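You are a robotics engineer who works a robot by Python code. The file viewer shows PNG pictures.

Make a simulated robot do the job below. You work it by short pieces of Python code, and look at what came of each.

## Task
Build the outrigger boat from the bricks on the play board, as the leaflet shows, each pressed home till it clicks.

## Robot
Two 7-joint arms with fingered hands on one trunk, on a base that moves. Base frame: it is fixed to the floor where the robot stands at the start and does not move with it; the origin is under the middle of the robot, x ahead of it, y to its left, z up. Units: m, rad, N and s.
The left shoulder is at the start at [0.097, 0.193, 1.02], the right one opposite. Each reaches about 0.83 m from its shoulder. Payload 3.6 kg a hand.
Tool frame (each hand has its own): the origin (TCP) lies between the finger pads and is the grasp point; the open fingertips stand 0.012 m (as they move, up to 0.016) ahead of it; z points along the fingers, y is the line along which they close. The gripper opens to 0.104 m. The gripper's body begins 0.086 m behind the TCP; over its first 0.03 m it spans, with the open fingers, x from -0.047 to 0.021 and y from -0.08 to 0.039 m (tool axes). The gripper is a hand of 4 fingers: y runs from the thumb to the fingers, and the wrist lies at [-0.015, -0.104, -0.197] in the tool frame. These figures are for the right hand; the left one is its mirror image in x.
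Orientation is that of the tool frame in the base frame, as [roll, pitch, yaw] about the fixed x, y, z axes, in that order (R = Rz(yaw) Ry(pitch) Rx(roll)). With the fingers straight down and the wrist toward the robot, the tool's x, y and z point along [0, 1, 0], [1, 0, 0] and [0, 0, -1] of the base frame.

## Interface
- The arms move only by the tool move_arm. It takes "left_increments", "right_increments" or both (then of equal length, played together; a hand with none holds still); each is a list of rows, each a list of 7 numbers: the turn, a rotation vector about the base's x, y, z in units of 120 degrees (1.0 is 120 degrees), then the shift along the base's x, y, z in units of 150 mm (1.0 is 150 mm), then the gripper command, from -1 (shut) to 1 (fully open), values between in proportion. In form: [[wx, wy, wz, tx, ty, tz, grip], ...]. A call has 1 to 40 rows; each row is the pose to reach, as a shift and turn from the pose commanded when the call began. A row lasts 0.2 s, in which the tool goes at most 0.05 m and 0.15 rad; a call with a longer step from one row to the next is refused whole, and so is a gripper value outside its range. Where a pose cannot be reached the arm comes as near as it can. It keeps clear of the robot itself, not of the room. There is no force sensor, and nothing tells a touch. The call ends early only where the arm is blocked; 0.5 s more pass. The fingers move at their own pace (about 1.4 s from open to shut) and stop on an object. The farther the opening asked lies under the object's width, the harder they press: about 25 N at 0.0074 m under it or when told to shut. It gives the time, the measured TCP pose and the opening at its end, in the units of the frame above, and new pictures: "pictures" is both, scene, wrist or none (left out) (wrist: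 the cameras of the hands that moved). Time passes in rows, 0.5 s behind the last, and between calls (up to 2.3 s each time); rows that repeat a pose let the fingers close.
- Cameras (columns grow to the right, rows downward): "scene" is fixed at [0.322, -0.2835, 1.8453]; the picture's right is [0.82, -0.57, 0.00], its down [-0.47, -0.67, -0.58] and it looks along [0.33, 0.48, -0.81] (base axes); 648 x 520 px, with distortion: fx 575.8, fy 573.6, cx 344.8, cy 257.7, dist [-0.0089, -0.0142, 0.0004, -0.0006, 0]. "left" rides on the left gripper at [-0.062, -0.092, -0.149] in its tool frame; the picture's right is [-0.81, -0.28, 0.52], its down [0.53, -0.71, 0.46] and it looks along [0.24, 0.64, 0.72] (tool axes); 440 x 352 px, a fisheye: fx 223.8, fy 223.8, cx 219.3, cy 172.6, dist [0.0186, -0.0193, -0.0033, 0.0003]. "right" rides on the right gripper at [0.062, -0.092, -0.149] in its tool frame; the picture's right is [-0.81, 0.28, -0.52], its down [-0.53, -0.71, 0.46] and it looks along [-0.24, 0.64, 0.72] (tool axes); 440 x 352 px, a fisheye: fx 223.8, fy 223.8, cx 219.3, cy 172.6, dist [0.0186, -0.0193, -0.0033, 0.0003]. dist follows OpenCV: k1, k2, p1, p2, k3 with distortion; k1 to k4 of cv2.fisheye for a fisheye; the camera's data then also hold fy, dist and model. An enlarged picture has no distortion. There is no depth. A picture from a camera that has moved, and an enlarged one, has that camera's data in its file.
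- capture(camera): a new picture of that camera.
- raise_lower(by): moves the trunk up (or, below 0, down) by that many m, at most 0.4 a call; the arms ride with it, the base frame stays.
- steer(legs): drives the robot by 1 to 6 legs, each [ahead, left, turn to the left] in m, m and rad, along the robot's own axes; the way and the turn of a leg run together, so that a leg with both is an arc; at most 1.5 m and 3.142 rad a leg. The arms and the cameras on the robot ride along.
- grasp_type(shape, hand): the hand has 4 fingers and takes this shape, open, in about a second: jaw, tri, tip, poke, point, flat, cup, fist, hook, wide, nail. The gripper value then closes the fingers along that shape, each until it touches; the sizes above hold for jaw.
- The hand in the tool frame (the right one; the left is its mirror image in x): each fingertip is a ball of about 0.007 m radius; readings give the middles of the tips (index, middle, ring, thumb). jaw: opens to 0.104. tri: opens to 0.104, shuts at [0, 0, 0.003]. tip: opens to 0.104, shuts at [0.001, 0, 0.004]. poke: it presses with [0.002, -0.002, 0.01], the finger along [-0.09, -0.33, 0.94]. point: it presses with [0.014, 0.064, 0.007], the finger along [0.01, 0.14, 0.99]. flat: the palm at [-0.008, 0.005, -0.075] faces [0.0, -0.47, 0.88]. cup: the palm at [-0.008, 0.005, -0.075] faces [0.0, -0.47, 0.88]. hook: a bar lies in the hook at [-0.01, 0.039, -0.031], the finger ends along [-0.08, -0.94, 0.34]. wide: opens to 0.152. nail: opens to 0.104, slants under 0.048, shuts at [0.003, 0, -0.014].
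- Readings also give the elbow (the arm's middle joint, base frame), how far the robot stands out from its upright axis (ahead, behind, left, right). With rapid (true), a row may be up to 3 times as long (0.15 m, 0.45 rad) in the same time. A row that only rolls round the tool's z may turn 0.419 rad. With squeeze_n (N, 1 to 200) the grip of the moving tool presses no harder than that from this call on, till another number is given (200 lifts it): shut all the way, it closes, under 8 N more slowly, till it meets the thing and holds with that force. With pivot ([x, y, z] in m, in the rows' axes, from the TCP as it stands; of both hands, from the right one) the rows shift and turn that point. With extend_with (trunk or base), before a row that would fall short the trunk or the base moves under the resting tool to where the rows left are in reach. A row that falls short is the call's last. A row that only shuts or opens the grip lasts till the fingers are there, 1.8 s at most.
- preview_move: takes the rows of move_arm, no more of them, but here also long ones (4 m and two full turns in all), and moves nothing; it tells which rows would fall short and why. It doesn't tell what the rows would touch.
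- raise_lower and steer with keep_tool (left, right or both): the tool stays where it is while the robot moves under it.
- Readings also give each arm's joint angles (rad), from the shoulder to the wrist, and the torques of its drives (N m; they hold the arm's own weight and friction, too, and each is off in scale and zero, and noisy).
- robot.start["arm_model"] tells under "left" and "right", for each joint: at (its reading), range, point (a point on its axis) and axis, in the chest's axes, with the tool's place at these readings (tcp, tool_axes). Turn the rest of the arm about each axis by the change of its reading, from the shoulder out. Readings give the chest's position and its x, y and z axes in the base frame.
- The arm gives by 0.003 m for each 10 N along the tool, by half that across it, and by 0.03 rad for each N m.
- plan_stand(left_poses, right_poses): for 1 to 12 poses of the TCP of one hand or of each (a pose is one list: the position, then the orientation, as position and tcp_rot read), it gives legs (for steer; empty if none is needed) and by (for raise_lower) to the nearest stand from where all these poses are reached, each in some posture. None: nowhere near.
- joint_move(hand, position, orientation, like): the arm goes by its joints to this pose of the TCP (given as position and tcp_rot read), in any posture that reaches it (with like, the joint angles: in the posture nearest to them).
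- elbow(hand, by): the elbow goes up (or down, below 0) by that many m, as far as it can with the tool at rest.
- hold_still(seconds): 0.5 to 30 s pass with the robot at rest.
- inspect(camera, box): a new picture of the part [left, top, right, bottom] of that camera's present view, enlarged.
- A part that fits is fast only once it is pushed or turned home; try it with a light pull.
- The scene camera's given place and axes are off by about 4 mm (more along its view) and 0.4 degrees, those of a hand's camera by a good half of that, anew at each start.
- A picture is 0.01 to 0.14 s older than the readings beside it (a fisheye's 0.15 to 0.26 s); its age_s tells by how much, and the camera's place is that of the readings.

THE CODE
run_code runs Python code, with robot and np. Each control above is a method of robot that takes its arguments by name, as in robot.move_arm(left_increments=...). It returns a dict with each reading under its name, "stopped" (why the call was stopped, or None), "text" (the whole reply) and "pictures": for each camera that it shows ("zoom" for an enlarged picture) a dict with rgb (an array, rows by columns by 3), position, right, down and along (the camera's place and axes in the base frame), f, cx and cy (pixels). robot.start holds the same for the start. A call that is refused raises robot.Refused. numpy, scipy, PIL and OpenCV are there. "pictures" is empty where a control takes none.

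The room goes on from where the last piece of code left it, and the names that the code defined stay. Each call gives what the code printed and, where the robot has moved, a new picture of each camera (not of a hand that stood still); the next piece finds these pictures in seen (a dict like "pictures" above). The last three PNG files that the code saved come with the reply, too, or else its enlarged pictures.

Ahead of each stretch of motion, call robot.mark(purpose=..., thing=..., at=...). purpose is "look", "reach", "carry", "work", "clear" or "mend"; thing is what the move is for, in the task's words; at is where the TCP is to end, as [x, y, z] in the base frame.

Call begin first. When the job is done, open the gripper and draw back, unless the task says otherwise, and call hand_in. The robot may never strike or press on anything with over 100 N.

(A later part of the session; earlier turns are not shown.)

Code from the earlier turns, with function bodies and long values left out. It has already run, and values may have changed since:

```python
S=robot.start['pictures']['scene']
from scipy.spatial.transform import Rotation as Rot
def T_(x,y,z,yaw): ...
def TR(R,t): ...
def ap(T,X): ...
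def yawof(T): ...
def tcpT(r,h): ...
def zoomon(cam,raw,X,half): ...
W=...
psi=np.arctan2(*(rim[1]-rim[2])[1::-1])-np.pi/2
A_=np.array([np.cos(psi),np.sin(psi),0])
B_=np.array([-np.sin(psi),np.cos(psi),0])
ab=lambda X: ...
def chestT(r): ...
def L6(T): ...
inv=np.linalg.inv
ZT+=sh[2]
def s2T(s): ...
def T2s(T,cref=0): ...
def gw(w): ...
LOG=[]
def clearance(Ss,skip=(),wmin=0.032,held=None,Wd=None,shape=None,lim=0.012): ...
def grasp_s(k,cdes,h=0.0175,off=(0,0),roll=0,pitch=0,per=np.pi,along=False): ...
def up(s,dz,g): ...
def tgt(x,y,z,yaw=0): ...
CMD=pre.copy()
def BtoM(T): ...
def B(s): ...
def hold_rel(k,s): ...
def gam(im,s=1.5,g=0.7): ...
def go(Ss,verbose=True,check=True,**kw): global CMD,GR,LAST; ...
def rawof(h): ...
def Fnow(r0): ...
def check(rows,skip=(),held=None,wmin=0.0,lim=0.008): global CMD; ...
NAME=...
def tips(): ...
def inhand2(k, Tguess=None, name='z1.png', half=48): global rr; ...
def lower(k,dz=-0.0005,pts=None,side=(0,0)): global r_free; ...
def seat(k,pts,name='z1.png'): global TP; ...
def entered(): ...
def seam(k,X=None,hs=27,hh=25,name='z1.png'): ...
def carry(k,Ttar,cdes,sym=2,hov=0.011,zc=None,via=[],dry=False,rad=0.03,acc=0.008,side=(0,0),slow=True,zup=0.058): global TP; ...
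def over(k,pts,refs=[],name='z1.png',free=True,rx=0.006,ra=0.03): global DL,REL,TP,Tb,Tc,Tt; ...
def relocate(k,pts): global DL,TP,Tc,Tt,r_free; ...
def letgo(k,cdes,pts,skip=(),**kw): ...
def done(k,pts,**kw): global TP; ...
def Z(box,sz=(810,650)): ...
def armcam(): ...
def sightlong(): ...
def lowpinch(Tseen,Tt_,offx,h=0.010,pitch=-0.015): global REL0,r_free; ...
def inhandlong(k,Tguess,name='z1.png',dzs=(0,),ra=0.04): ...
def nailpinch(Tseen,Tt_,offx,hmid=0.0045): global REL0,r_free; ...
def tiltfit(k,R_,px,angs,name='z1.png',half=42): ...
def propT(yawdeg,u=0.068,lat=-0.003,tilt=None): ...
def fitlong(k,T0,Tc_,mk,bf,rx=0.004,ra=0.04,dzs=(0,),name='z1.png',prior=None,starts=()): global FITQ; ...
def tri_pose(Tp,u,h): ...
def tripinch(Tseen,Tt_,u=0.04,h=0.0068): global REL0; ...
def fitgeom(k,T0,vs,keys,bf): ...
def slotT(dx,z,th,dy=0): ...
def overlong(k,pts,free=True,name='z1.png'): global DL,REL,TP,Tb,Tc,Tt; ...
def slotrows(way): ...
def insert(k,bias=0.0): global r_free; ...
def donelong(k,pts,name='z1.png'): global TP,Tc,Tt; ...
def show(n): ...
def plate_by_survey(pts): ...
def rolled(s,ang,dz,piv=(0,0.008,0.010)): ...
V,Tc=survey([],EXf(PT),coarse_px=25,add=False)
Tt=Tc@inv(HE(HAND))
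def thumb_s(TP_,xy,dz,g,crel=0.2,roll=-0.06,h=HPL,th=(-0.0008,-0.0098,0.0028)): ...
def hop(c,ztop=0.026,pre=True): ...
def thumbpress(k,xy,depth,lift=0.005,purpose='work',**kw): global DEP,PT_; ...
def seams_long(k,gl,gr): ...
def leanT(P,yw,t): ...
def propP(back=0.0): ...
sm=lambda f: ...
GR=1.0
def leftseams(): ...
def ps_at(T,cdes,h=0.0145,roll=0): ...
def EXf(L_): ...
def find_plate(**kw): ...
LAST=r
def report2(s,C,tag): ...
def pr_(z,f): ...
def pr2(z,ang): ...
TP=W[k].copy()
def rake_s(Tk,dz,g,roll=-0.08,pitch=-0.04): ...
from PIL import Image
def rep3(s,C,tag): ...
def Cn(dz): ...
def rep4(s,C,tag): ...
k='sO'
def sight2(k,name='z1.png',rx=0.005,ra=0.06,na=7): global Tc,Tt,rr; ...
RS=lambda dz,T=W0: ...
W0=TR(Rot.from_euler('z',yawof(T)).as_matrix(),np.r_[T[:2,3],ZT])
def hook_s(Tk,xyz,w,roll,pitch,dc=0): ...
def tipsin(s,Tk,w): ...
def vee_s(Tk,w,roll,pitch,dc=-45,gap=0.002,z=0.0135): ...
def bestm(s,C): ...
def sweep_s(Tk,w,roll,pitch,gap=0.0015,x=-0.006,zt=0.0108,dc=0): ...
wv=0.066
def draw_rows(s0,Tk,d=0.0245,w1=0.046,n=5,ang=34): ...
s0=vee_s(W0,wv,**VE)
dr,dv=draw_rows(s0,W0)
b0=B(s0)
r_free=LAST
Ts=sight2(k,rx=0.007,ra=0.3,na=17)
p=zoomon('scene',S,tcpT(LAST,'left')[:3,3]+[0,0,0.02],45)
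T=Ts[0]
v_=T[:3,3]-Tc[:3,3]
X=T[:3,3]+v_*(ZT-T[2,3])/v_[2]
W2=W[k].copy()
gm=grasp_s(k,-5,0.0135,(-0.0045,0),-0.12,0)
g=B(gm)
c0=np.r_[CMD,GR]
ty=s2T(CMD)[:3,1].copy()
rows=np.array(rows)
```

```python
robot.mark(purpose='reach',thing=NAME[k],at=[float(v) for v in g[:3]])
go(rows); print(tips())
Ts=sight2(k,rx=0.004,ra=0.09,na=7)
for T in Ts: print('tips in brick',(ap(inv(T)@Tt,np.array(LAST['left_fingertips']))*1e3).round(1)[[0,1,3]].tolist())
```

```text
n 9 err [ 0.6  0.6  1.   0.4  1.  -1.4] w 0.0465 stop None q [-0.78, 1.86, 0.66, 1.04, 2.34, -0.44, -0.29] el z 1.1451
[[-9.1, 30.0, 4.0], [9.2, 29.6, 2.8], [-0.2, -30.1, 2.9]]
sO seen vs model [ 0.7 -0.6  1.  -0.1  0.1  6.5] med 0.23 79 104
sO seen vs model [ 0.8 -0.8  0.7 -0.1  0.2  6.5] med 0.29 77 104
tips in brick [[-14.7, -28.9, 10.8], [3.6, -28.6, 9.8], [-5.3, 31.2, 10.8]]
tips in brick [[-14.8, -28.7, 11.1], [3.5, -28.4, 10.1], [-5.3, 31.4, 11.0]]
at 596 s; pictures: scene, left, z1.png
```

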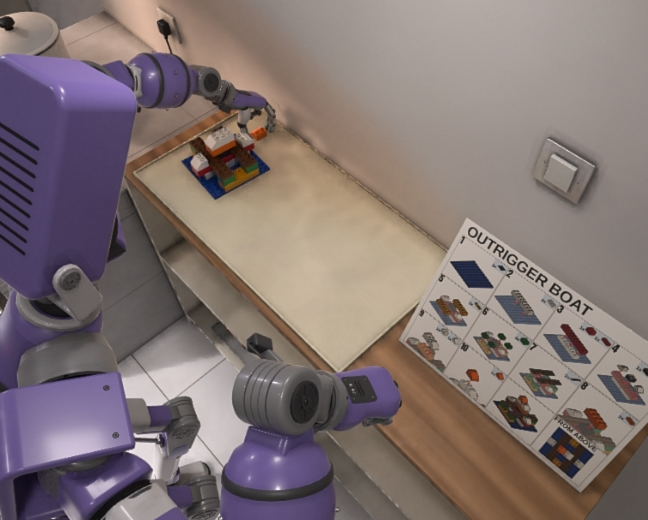

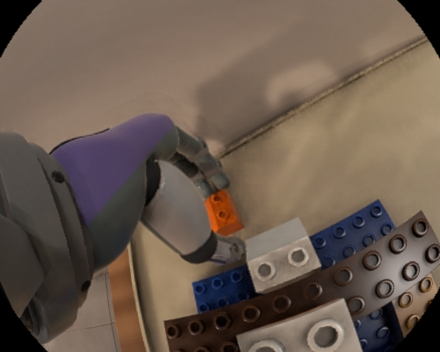

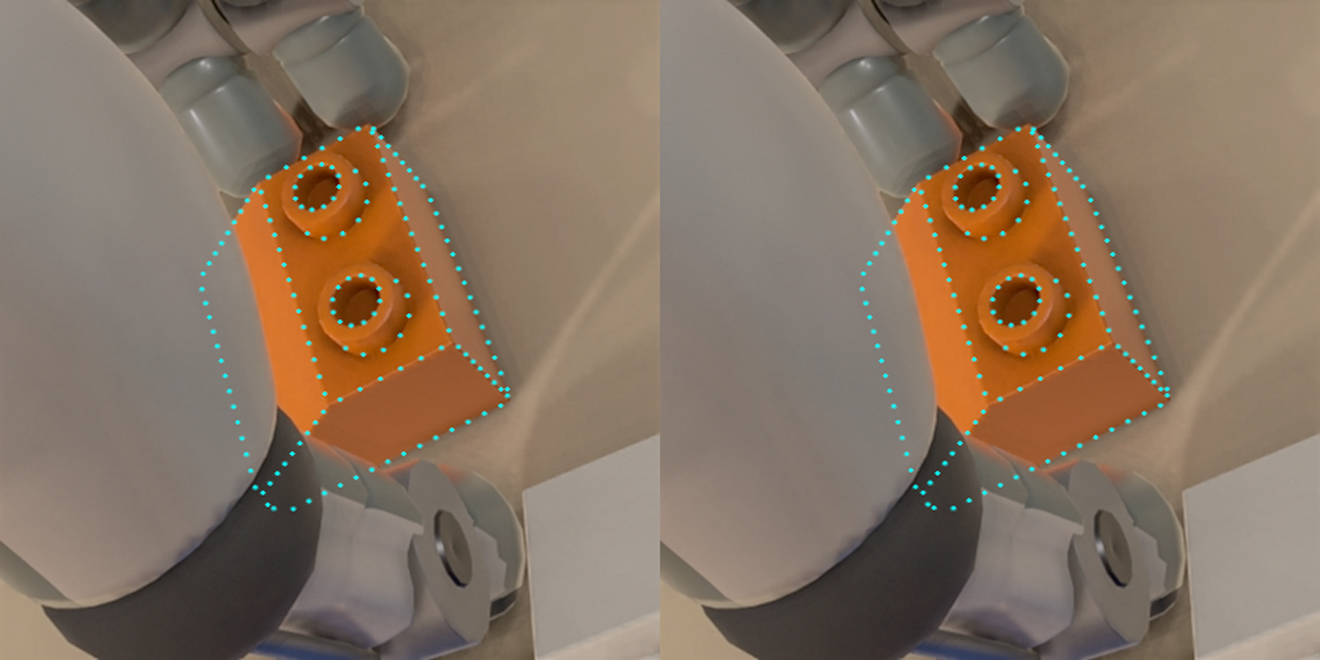

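```python
g=CMD.copy(); g[:3]+=W2[:3,:3]@[0.0014,-0.0012,0]; g[3]+=0.004
REL0=inv(T_(*(g[:3]-CMD[:3]),0)@Tt)@Ts[0]
robot.mark(purpose='reach',thing=NAME[k],at=[float(v) for v in g[:3]])
go([np.r_[g,GR]]+[up(g,0,-1)]*5,squeeze_n=5); print(tips())
REL=inhand2(k,REL0)
```

```text
n 6 err [-0.2 -0.7  1.5  3.4  2.  -0.4] w 0.0281 stop None q [-0.78, 1.86, 0.66, 1.03, 2.34, -0.44, -0.28] el z 1.1448
[[-8.5, 19.1, 4.4], [9.1, 20.8, 3.8], [0.6, -24.2, 3.2]]
sO in hand vs guess [  0.7   1.3  -0.4  -3.7 -22.  -30. ] med 0.28 70 88 tips [[-12.5, -20.9, 11.0], [5.0, -22.2, 9.1], [-4.3, 22.6, 11.0]] z 0.3
at 598 s; pictures: scene, left, z1.png
```

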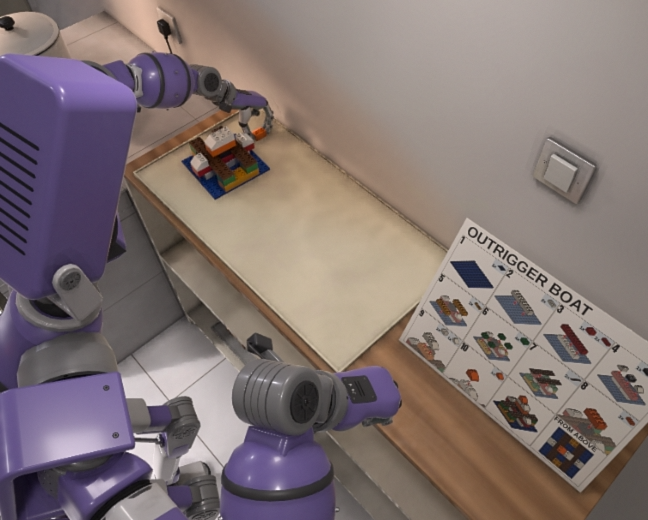

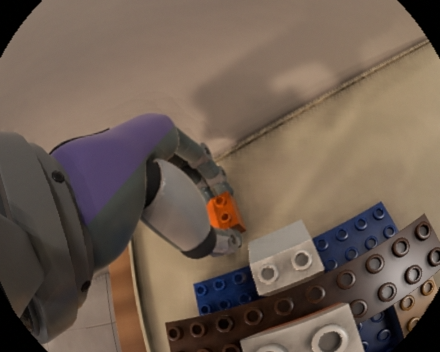

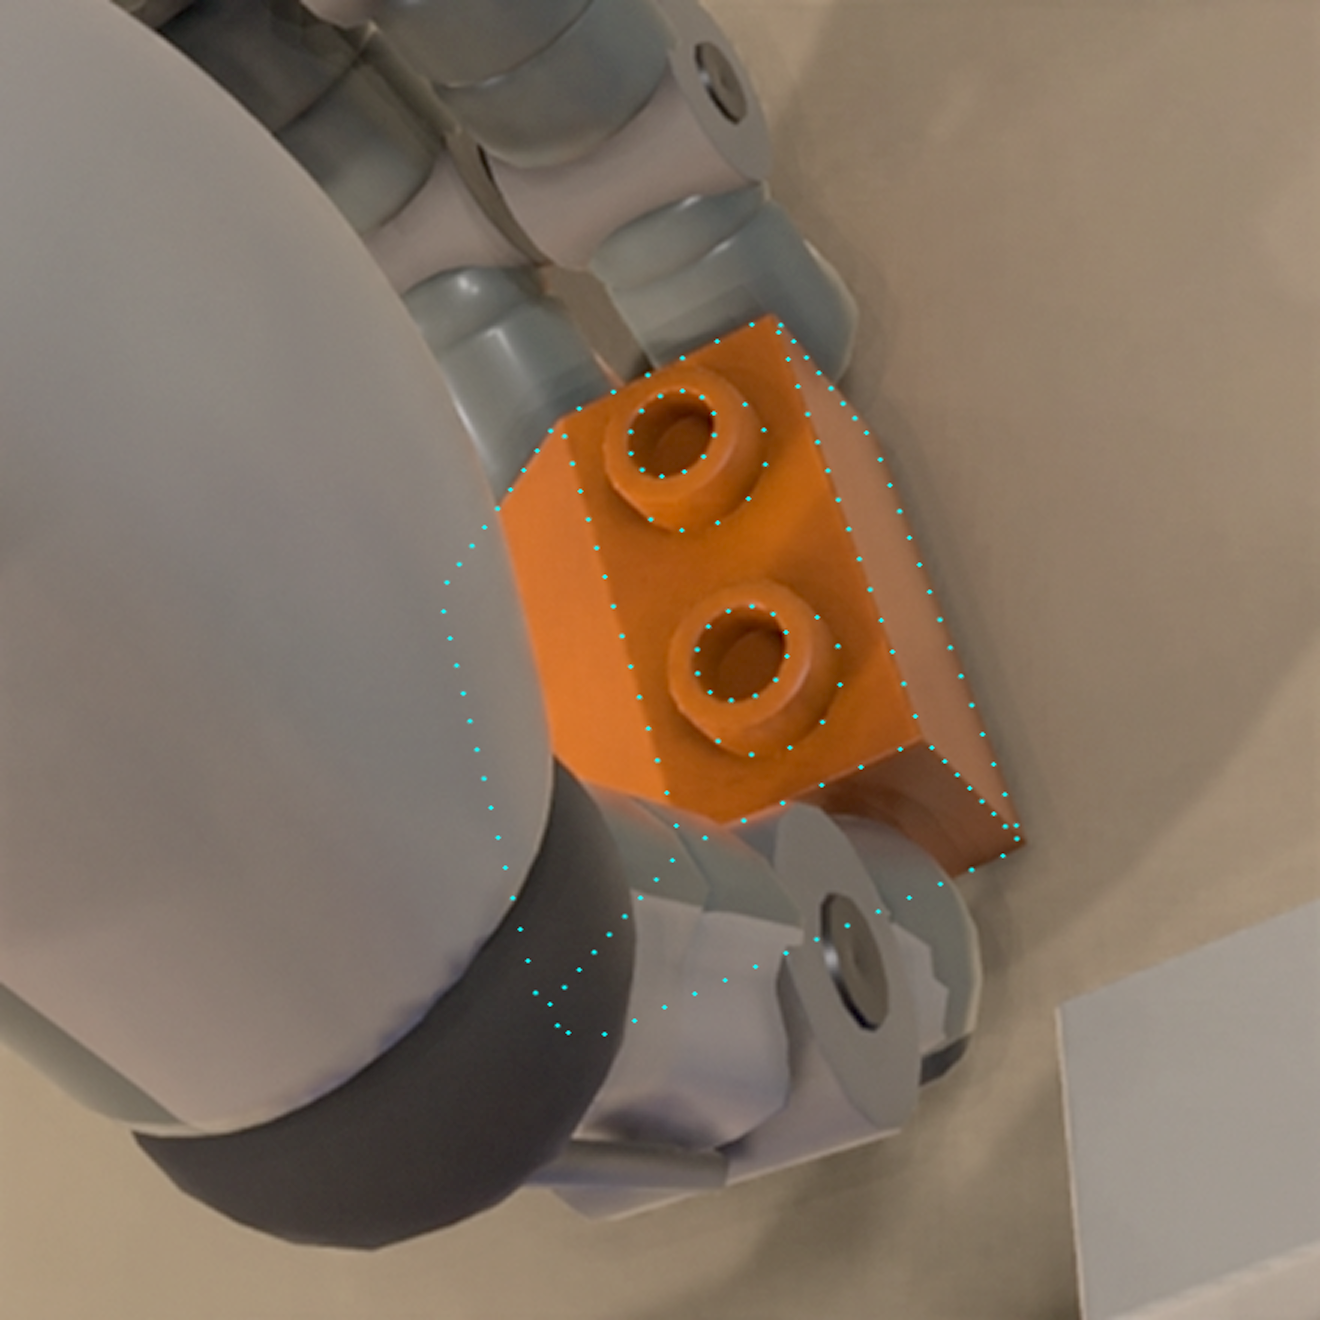

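```python
Ttar=tgt(1,0,5,np.pi)
rows=carry(k,Ttar,85,sym=1,zup=0.125,zc=0.148,hov=0.012,dry=True,rad=0.04)
print(np.c_[rows[:,:2]@np.c_[A_[:2],B_[:2]],rows[:,2]-ZT,np.degrees(rows[:,3]-psi)].round(3))
fine=np.vstack([rows[i]+(rows[i+1]-rows[i])*f for i in range(2,len(rows)-1) for f in(0,.5)])
print(clearance([np.r_[T2s(BtoM(s2T(s)),s[3]),s[6]] for s in fine],skip=[k],held=(k,REL),wmin=LAST['left_width'],lim=0.025))
rep4(rows[-1][:6],chestT(LAST),'hover')
```

```text
c 86 tilt [-142.    2.] 24 {} every row is in reach
[[ 0.884  0.635  0.016 -1.786]
 [ 0.884  0.635  0.021 -1.786]
 [ 0.884  0.635  0.031 -1.786]
 [ 0.884  0.635  0.048 -1.786]
 [ 0.884  0.635  0.073 -1.786]
 [ 0.884  0.635  0.106 -1.097]
 [ 0.875  0.633  0.127  5.436]
 [ 0.866  0.631  0.129 13.308]
 [ 0.856  0.629  0.131 21.185]
 [ 0.846  0.626  0.133 29.063]
 [ 0.836  0.624  0.135 36.94 ]
 [ 0.826  0.622  0.137 44.818]
 [ 0.816  0.619  0.139 52.656]
 [ 0.807  0.617  0.141 59.876]
 [ 0.799  0.615  0.143 66.288]
 [ 0.792  0.613  0.144 71.894]
 [ 0.786  0.612  0.145 76.692]
 [ 0.781  0.611  0.146 80.682]
 [ 0.777  0.61   0.146 83.866]
 [ 0.774  0.609  0.141 86.24 ]
 [ 0.774  0.609  0.132 86.48 ]
 [ 0.774  0.609  0.128 86.48 ]
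 [ 0.774  0.609  0.128 86.48 ]
 [ 0.774  0.609  0.128 86.48 ]]
{'wall': 13.4, 'r4b': 16.5, 'w2': 8.4, 'sA': 15.5, 'sB': 8.6}
hover
   el 1.34 [-0.02  2.55 -0.34  1.79  1.71 -0.83  2.41] mg 0.02 gap 0.092
   el 1.23 [ 0.06  1.92  0.18  1.79  1.22 -1.51  2.33] mg 0.50 gap 0.092
   el 1.17 [-0.24  1.74  0.64  1.79  1.07 -1.7   2.25] mg 0.31 gap 0.092
   el 1.16 [-0.51  1.7   0.96  1.79  1.02 -1.75  2.22] mg 0.25 gap 0.092
   el 1.14 [-1.05  1.68  1.55  1.79  0.96 -1.81  2.18] mg 0.11 gap 0.092
at 598 s; pictures: scene
```

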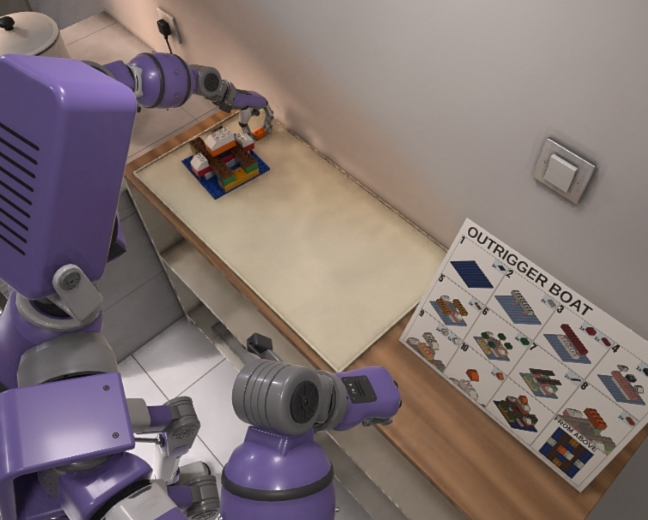

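```python
carry(k,Ttar,85,sym=1,zup=0.125,zc=0.148,hov=0.012,rad=0.04); print(tips())
Image.fromarray(gam(rawof('left')['rgb'])).resize((1100,880),Image.LANCZOS).save('a.png')
REL=inhand2(k,REL)
```

```text
c 86 tilt [-142.    2.] 24 {} every row is in reach
n 24 err [ 0.4 -0.4 -0.1 -2.  -2.7 -1.8] w 0.0286 stop None q [-0.04, 1.81, 0.37, 1.8, 1.13, -1.63, 2.29] el z 1.1958
[[-9.3, 17.8, 3.7], [9.1, 20.8, 3.8], [0.4, -23.1, 3.1]]
sO in hand vs guess [ -1.    0.3   0.5  19.5  28.4 -12.5] med 0.12 79 86 tips [[-12.3, -19.9, 11.3], [6.0, -22.3, 9.1], [-4.0, 21.3, 10.0]] z 115.5
at 603 s; pictures: scene, left, a.png, z1.png
```

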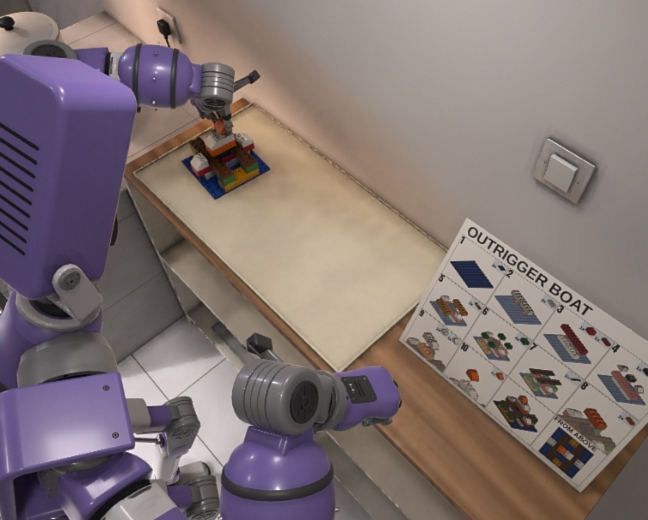

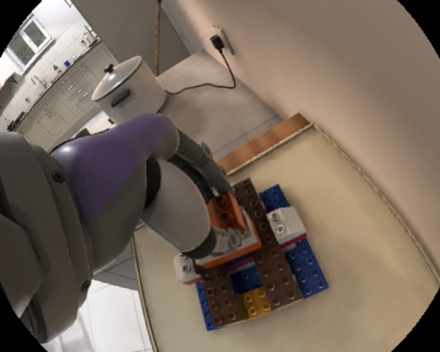

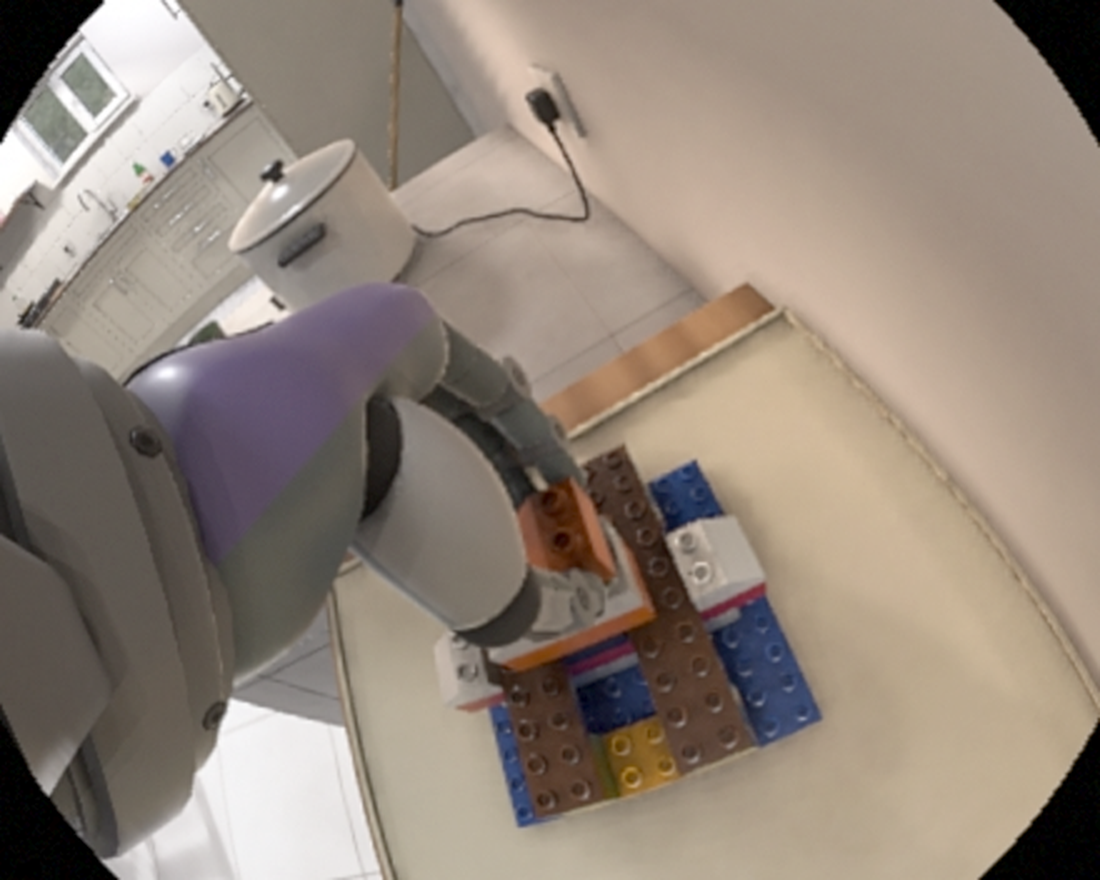

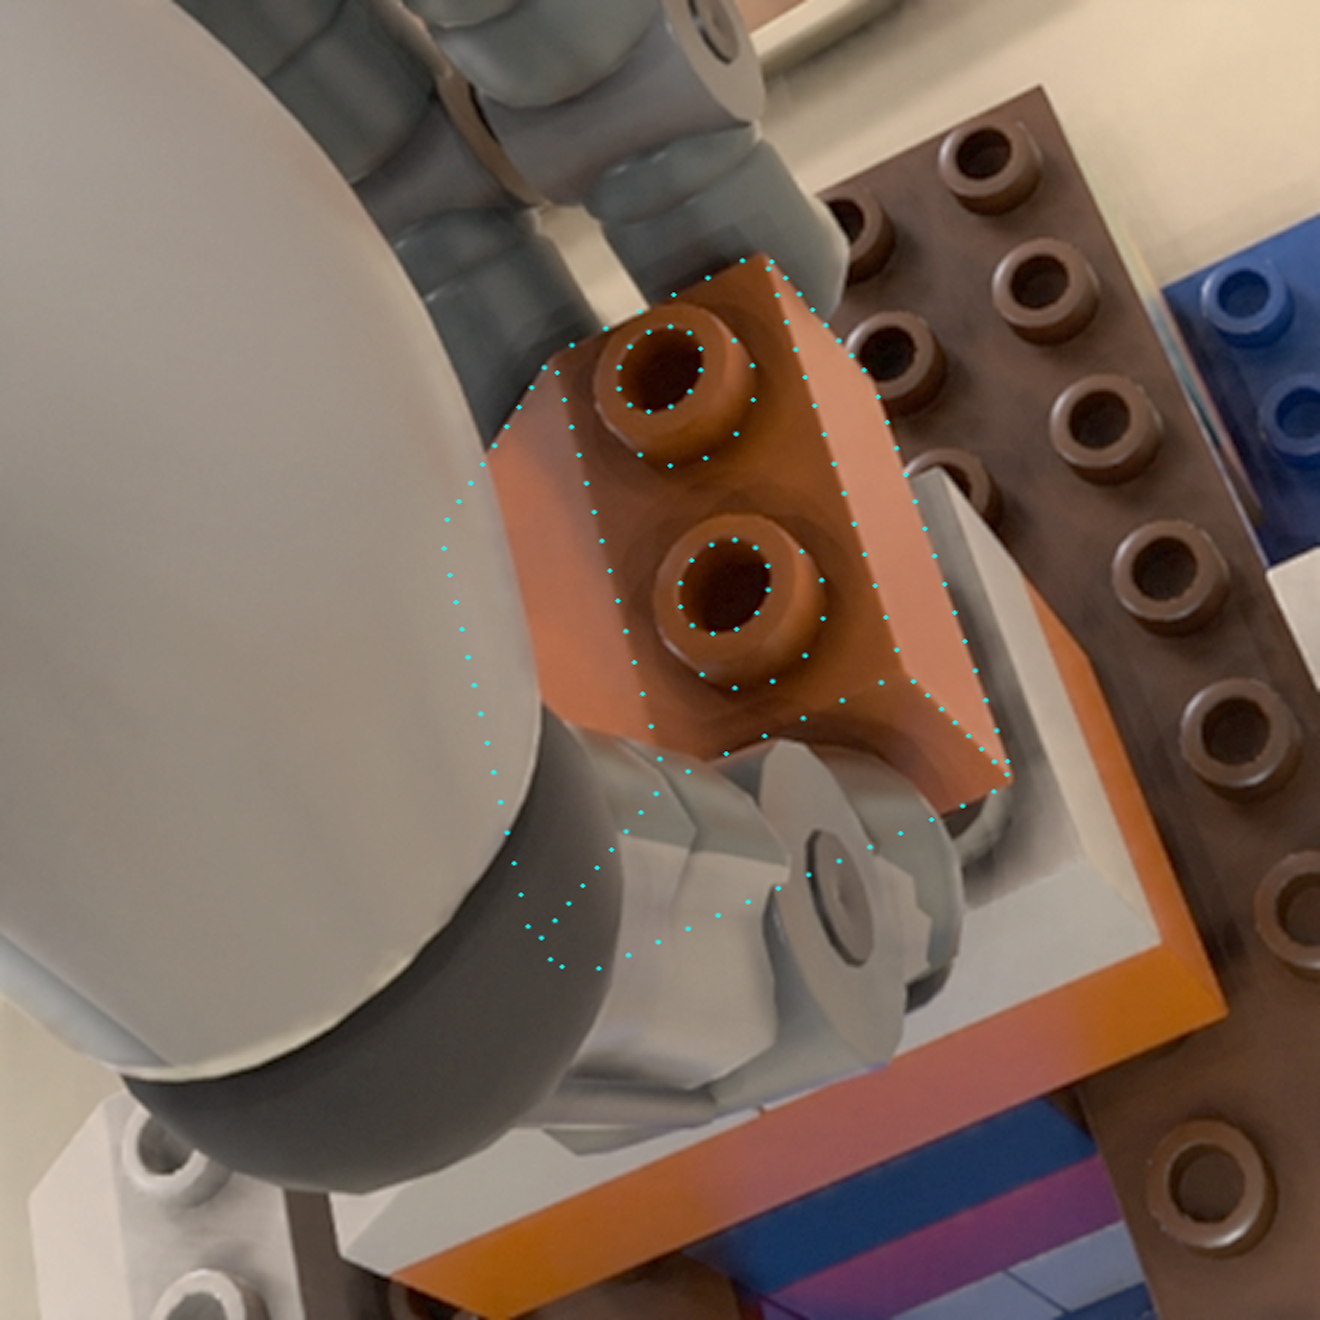

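```python
Tw=W['b_b']; print([(y,((ap(Tw,[y,0,0])-W['plate'][:3,3])@W['plate'][:3,:3]*1e3).round(0)) for y in(-0.055,0.055)], [(y,((ap(W['b_a'],[y,0,0])-W['plate'][:3,3])@W['plate'][:3,:3]*1e3).round(0)) for y in(-0.055,0.055)])
ya=-0.055 if ((ap(W['b_a'],[-0.055,0,0])-W['plate'][:3,3])@W['plate'][:3,:3])[1]<0 else 0.055
PT=((4,-3),(4,3.5),('b_b',0.055),('b_b',-0.055),('b_b',0.0),('b_a',ya),'sA','o4')
over(k,PT)
print((L6(inv(W['plate'])@TP)*1e3).round(1))
```

```text
[(-0.055, array([ 32., -55.,  45.])), (0.055, array([32., 55., 45.]))] [(-0.055, array([-32., -55.,  45.])), (0.055, array([-32.,  55.,  45.]))]
sO in hand vs guess [ 0.1 -0.1 -0.2  1.3  0.1  0.7] med 0.11 81 85 tips [[-12.4, -19.7, 11.5], [5.9, -22.1, 9.4], [-4.1, 21.5, 10.2]] z 115.3
plate moved [ 2.   0.5 -5. ] score 1.29
survey med 0.35 1404 vs pred [-0.7  0.3  0.7  4.1  1.7  3.3]
plate shift [ 0.3 -1.2  5. ]
survey med 0.34 1419 vs pred [-0.1  0.3  0.   1.1 -0.2 -1.1]
OFF [ -0.3   0.8  13.  -16.7 -31.4 -12.9]
[  16.     0.   102.4    0.     0.  3141.6]
at 603 s; pictures: z1.png, z2.png
```

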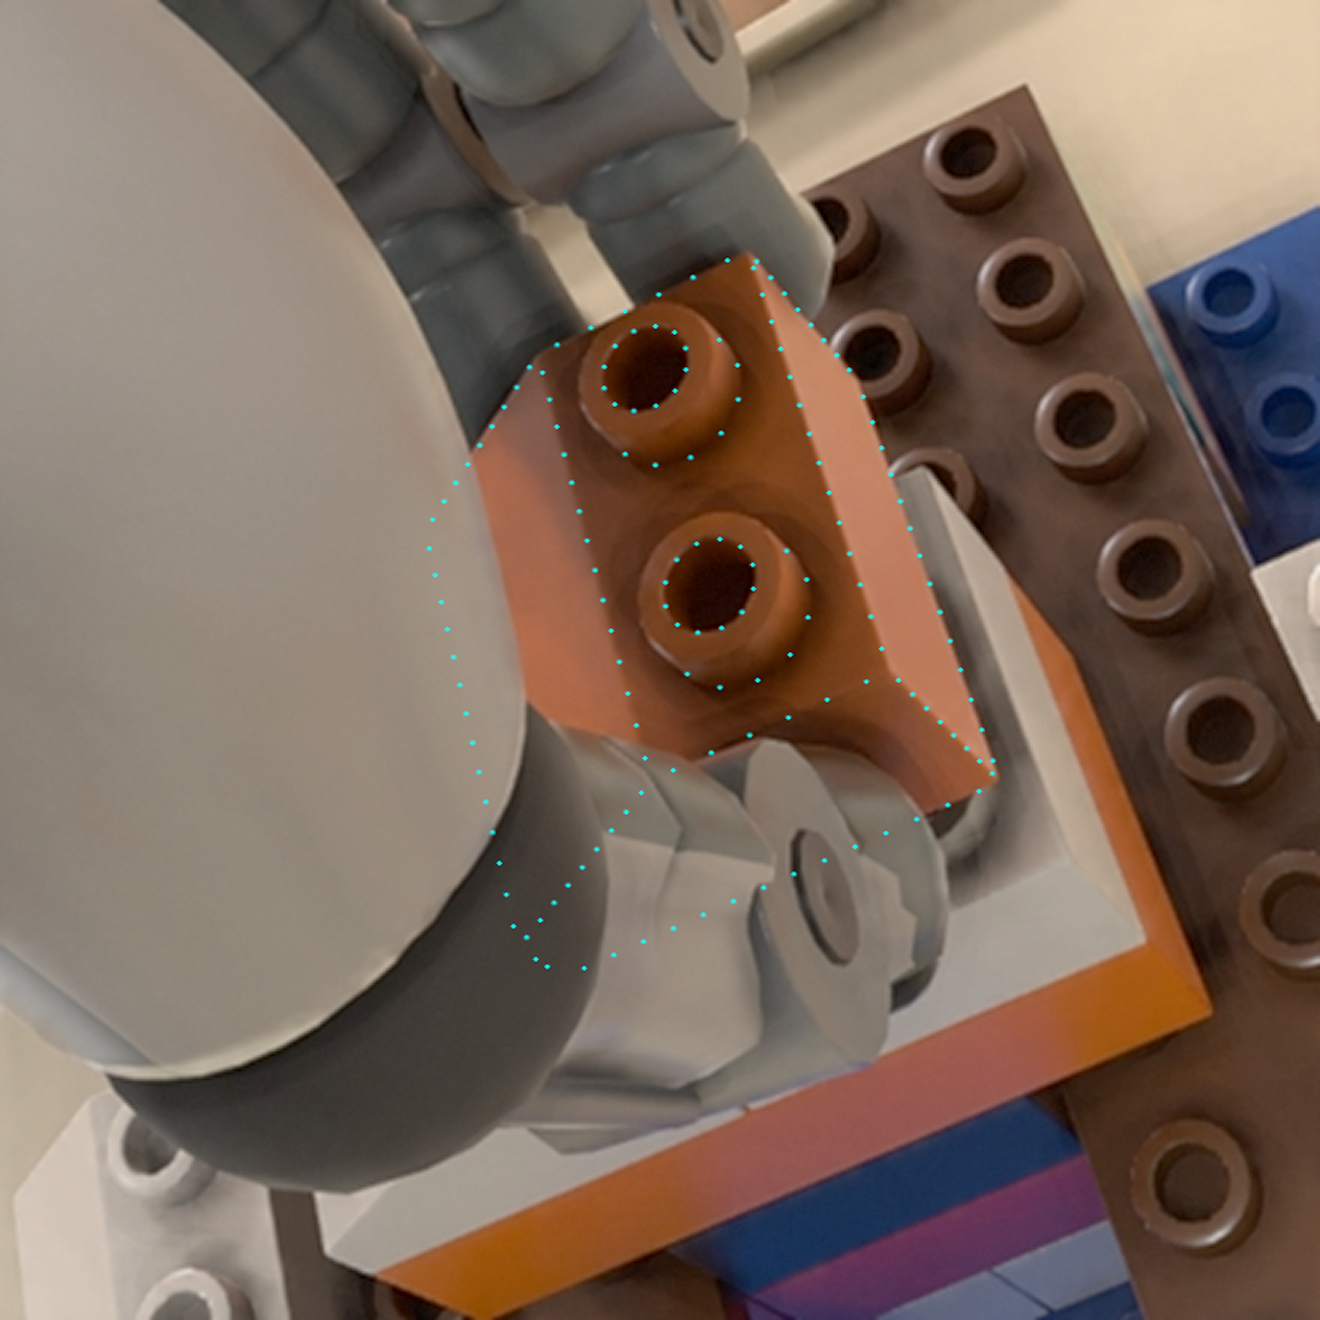

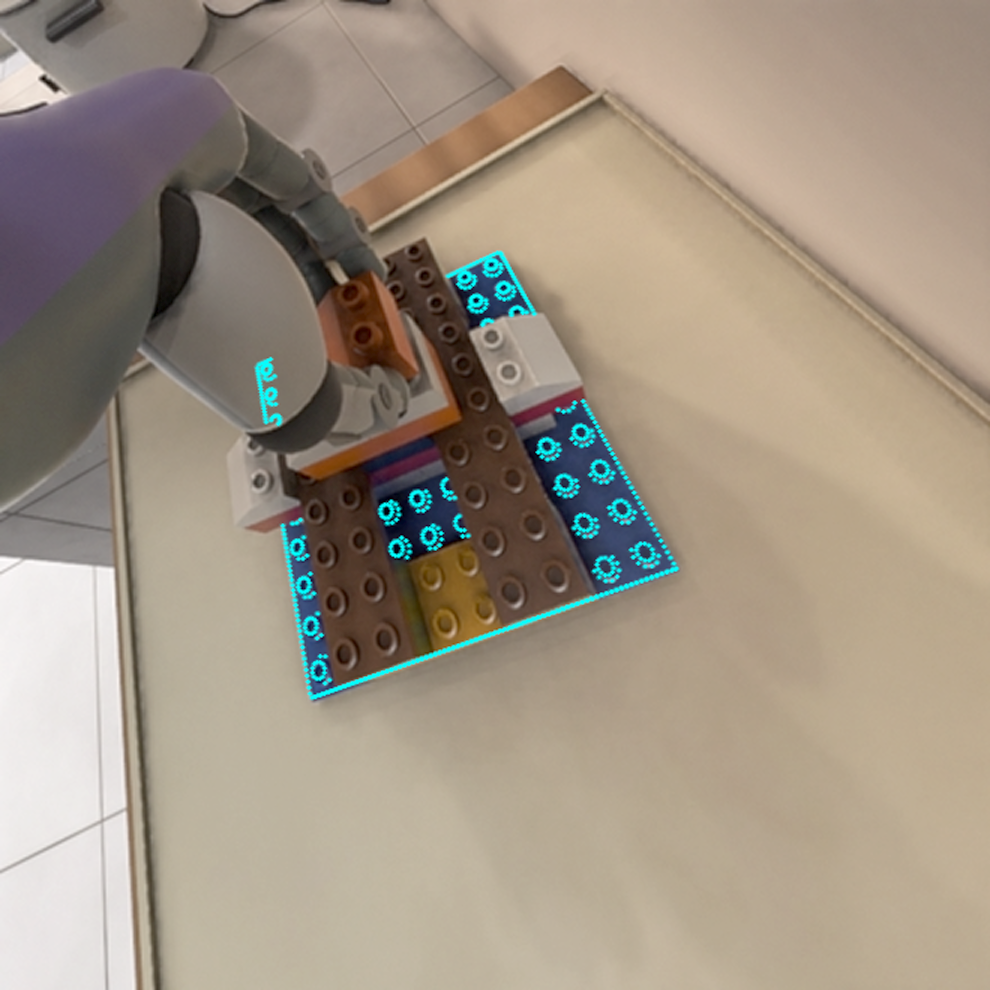

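```python
lower(k,dz=0.001,pts=PT); print(entered())
seam(k,X=ap(TP,[0,0,0.002]),name='z2.png')
```

```text
n 8 err [ 0.7  0.6  2.6 -1.7  0.3 -0.1] w 0.0286 stop None q [-0.11, 1.86, 0.38, 1.76, 1.17, -1.6, 2.31] el z 1.2057
F [-0.  -0.2  3.5] [[-9.3, 17.8, 3.7], [9.1, 20.8, 3.8], [0.4, -23.1, 3.1]]
sO in hand vs guess [-0.4  0.8  1.6  3.2 -1.4 -5.5] med 0.23 64 92 tips [[-11.9, -20.5, 10.0], [6.5, -22.8, 7.8], [-3.8, 20.7, 8.5]] z 106.6
survey med 0.27 1308 vs pred [-0.2 -0.   0.7  1.9  1.4 -0.7]
OFF [ 0.8 -1.   4.  -7.8  3.1 -6.4]
along the view [ 0.5 -0.5  3.2]
True
at 605 s; pictures: scene, left, z1.png, z2.png
```

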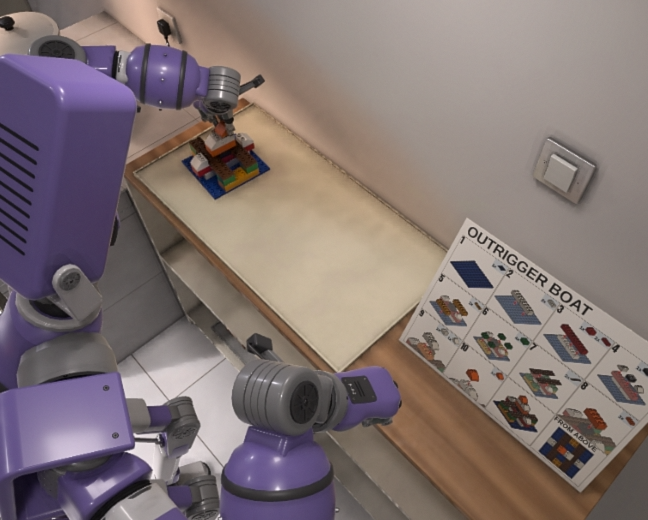

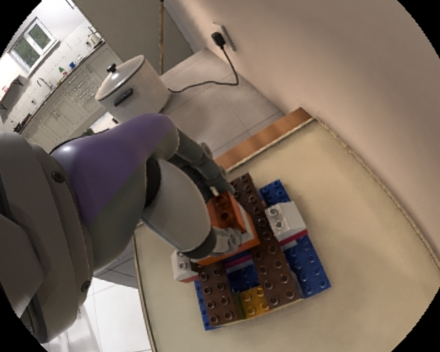

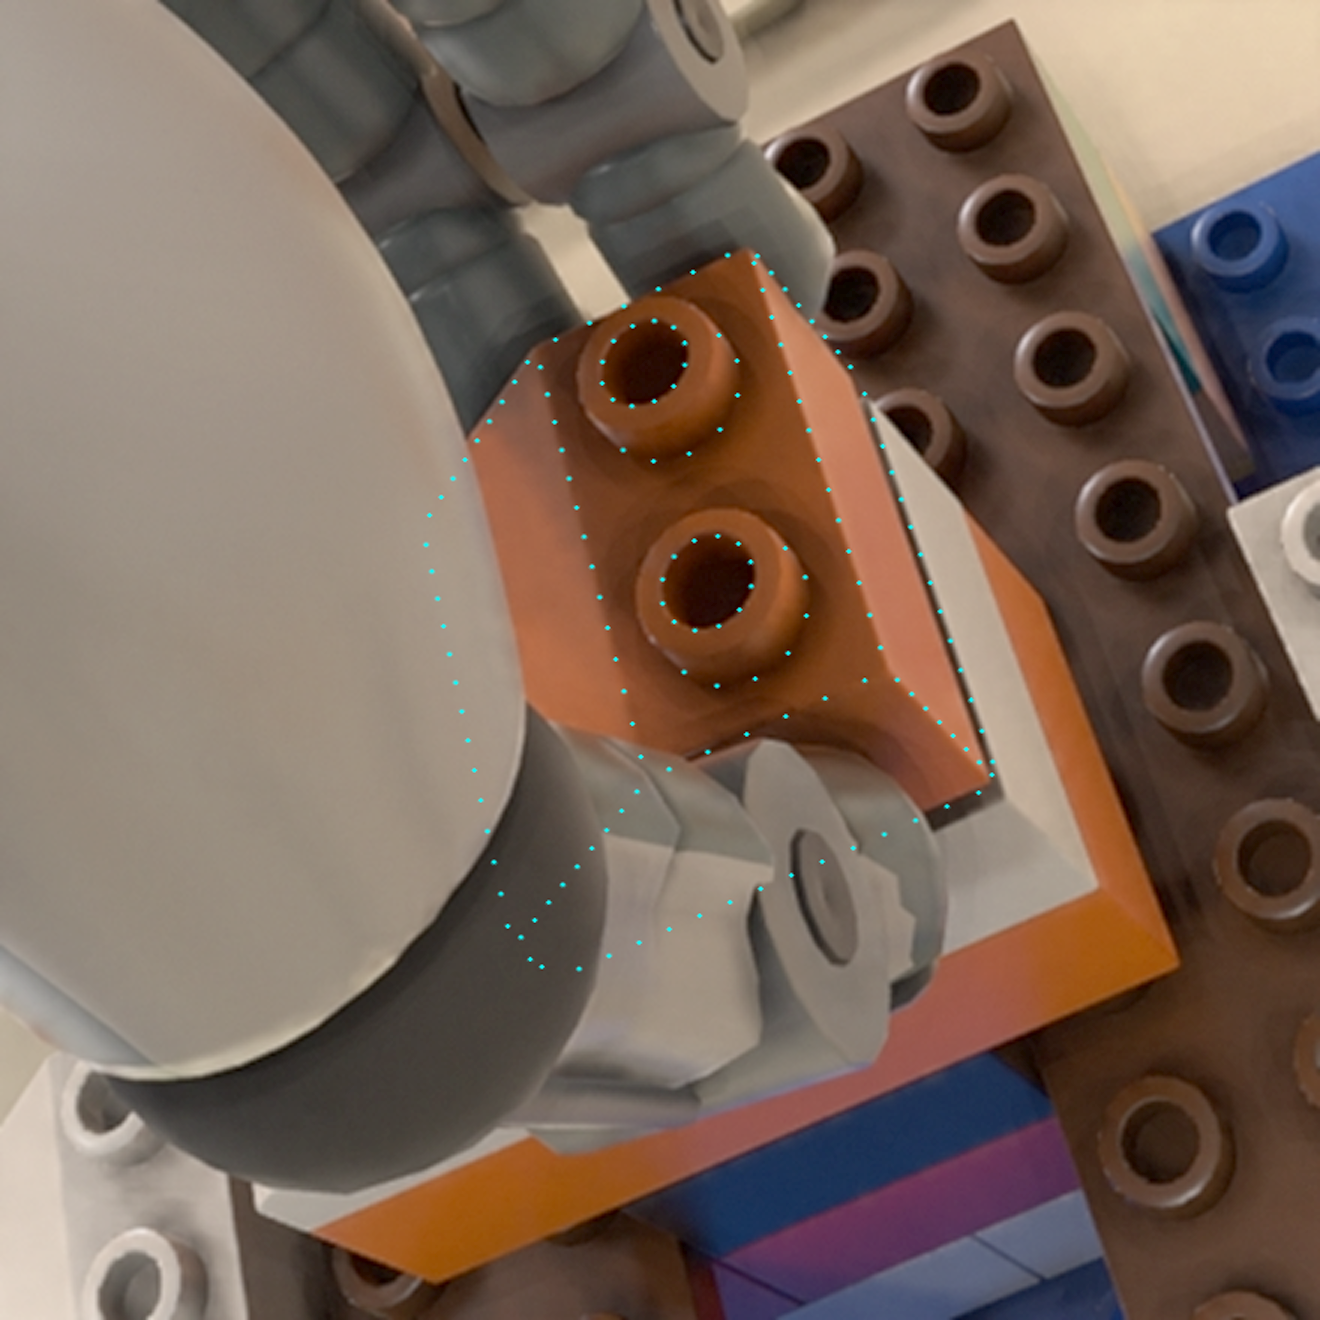

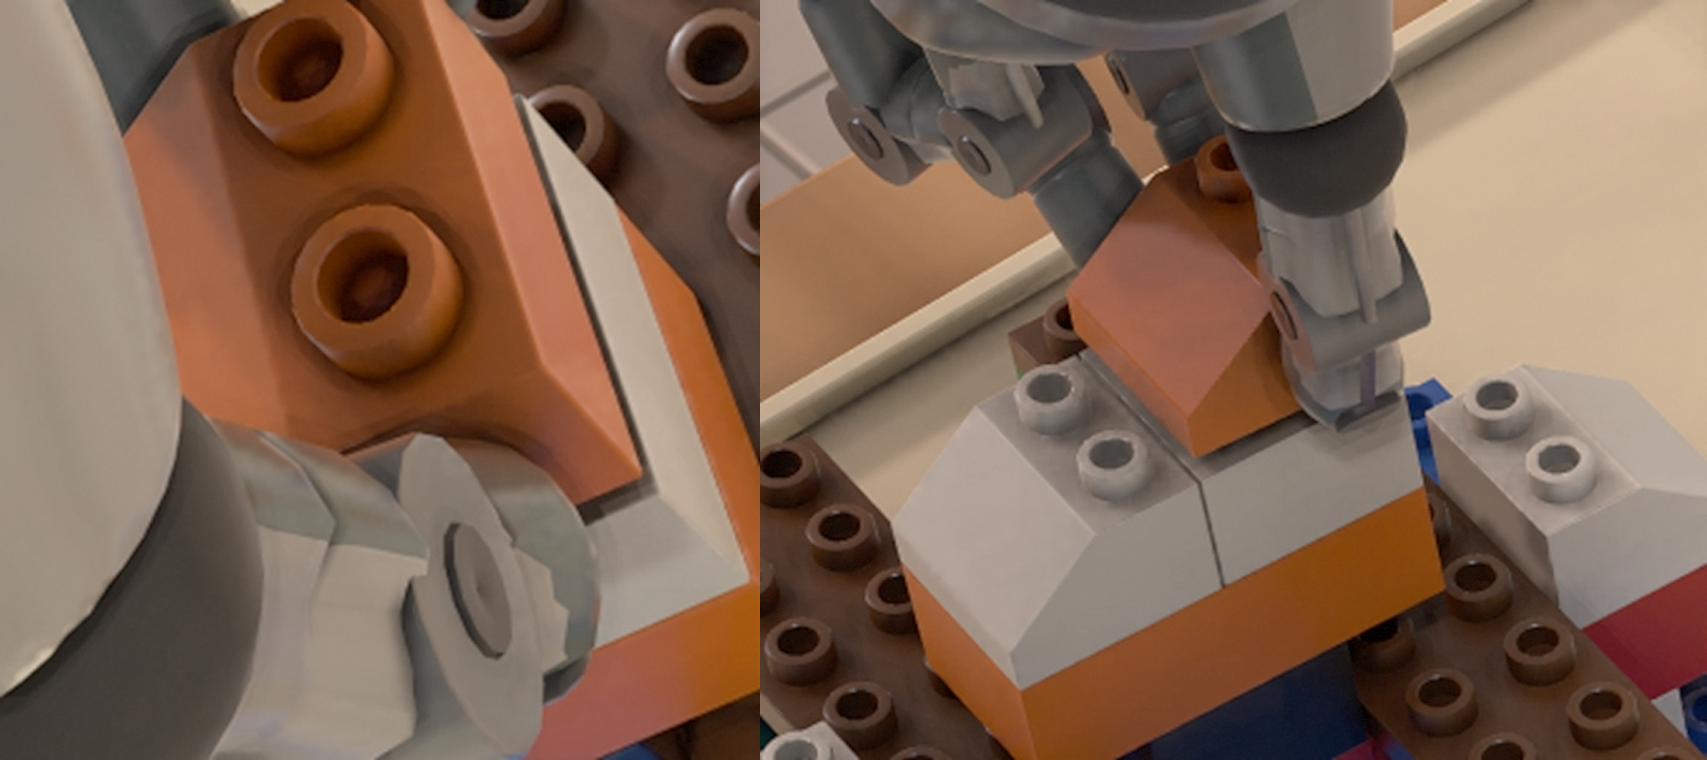

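```python
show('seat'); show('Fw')
for e in LOG[-20:]:
    print(e[2]['clock'],((e[0][:3]-W['plate'][:3,3])@W['plate'][:3,:3]*1e3).round(1),'c %.0f'%np.degrees(e[0][3]-psi),(e[0][4:6]*1e3).round(0),'err',(e[1][:3]@W['plate'][:3,:3]*1e3).round(1),(e[1][3:]*1e3).round(0),e[2]['left_width'],(np.array(e[2]['left_fingertips'])*1e3)[[0,1,3]].round(1).tolist())
print([l for l in LAST['text'].split('\n') if 'squeez' in l])
```

```text
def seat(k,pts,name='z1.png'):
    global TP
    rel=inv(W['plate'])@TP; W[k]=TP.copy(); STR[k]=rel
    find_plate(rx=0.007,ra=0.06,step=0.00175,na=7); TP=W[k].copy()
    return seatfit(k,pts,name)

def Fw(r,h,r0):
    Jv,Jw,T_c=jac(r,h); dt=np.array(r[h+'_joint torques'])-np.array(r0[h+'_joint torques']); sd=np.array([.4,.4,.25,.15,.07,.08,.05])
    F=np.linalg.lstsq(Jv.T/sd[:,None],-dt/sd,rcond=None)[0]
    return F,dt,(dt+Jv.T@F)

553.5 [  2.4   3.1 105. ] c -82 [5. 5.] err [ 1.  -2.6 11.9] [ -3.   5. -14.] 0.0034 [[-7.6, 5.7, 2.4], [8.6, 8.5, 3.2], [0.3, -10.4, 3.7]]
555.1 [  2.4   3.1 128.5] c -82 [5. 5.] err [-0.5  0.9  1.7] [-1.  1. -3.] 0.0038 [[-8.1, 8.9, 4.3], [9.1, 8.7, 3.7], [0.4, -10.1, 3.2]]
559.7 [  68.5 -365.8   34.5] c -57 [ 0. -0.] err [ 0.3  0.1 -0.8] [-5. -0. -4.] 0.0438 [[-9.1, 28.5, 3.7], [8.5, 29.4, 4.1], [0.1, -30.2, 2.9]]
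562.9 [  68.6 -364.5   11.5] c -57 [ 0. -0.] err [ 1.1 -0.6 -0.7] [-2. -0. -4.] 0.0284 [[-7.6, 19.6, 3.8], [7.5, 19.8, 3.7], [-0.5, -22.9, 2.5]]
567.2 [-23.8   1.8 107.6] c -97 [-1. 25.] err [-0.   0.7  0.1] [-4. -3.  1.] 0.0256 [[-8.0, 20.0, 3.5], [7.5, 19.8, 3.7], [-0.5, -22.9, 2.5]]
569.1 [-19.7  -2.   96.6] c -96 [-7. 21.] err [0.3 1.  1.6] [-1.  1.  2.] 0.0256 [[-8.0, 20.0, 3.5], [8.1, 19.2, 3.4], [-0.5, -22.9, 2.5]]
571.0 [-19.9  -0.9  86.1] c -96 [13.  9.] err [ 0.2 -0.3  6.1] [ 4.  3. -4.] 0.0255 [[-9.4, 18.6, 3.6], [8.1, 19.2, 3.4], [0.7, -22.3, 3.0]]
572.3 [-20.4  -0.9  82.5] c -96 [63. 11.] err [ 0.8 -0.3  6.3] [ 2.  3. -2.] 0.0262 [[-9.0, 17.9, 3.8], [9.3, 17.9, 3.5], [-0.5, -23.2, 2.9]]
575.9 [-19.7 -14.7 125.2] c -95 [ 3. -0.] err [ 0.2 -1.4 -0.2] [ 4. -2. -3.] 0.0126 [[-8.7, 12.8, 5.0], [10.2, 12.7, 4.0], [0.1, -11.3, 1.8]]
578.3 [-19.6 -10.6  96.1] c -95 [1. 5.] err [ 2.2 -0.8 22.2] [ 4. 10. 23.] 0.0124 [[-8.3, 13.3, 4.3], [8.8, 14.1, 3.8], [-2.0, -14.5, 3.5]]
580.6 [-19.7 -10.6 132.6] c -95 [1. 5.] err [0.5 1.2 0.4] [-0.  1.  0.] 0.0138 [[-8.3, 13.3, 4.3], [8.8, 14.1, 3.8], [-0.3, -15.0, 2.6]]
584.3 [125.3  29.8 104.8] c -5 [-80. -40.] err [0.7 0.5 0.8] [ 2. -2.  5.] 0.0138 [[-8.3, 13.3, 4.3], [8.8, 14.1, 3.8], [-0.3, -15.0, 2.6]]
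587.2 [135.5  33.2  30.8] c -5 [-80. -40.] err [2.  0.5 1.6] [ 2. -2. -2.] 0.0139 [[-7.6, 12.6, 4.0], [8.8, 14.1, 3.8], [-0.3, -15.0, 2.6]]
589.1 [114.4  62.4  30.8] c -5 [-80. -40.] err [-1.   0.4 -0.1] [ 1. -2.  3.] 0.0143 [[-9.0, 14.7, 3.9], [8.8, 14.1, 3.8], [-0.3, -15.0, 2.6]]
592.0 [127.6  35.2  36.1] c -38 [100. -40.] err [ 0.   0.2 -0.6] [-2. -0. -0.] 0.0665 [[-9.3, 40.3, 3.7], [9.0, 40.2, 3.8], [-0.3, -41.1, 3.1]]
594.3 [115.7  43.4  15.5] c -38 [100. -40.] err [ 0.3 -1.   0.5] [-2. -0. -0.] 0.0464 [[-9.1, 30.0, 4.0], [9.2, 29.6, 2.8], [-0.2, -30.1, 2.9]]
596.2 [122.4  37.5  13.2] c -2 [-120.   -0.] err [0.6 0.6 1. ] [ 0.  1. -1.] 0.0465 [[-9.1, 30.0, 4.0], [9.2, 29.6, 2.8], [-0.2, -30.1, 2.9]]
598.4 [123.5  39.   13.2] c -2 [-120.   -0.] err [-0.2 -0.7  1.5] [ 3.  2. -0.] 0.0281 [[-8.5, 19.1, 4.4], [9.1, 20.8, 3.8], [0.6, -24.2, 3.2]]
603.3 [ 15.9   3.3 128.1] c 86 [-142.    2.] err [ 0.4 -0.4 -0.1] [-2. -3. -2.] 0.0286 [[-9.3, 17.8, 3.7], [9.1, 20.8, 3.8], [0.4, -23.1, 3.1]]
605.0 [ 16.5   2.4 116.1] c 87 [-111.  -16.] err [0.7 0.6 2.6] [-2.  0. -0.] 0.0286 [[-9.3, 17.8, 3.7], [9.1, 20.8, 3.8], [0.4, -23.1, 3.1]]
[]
at 605 s; pictures: none, as the robot has not moved
```

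```python
S0=CMD.copy(); ex=W['plate'][:3,0]; depth=0.0098
def dn(z):
    s=up(S0,-z,-1); s[:3]-=ex*0.09*z; return s
rows=[dn(0)]*2+[dn(z) for z in(0.002,0.005,0.008)]+[dn(depth)]*4
robot.mark(purpose='work',thing=NAME[k],at=[float(v) for v in rows[-1][:3]])
go(rows,squeeze_n=200); print('F',Fnow(r_free),tips(), (LOG[-1][1][:3]@W['plate'][:3,:3]*1e3).round(1))
T=seat(k,PT)
seam(k,X=ap(TP,[0,0,-0.004]),hs=32,hh=32,name='z2.png')
```

```text
n 9 err [ 1.5  0.3  8.5 -2.7 -6.7  0.9] w 0.0231 stop None q [-0.12, 1.87, 0.38, 1.76, 1.17, -1.58, 2.32] el z 1.2039
F [-0.3 -0.5 15. ] [[-9.3, 18.2, 3.5], [8.3, 18.7, 3.7], [-0.5, -21.6, 3.6]] [1.5 0.2 8.5]
plate moved [-3.8 -1.   0. ] score 1.29
survey med 0.26 1292 vs pred [-0.5  1.7  1.4  1.6  0.4  0.4]
plate shift [0.8 0.5 1.2]
survey med 0.29 1294 vs pred [-0.1  0.8  1.7  0.8  0.6 -1.2]
sO SEAT [ 0.5 -0.  -0.4 -1.5 22.5 -6.1] sd z 0.16 70 83 tips [[-12.5, -19.6, 10.9], [4.9, -19.5, 8.2], [-5.3, 20.4, 8.8]]
at 607 s; pictures: scene, left, z1.png, z2.png
```

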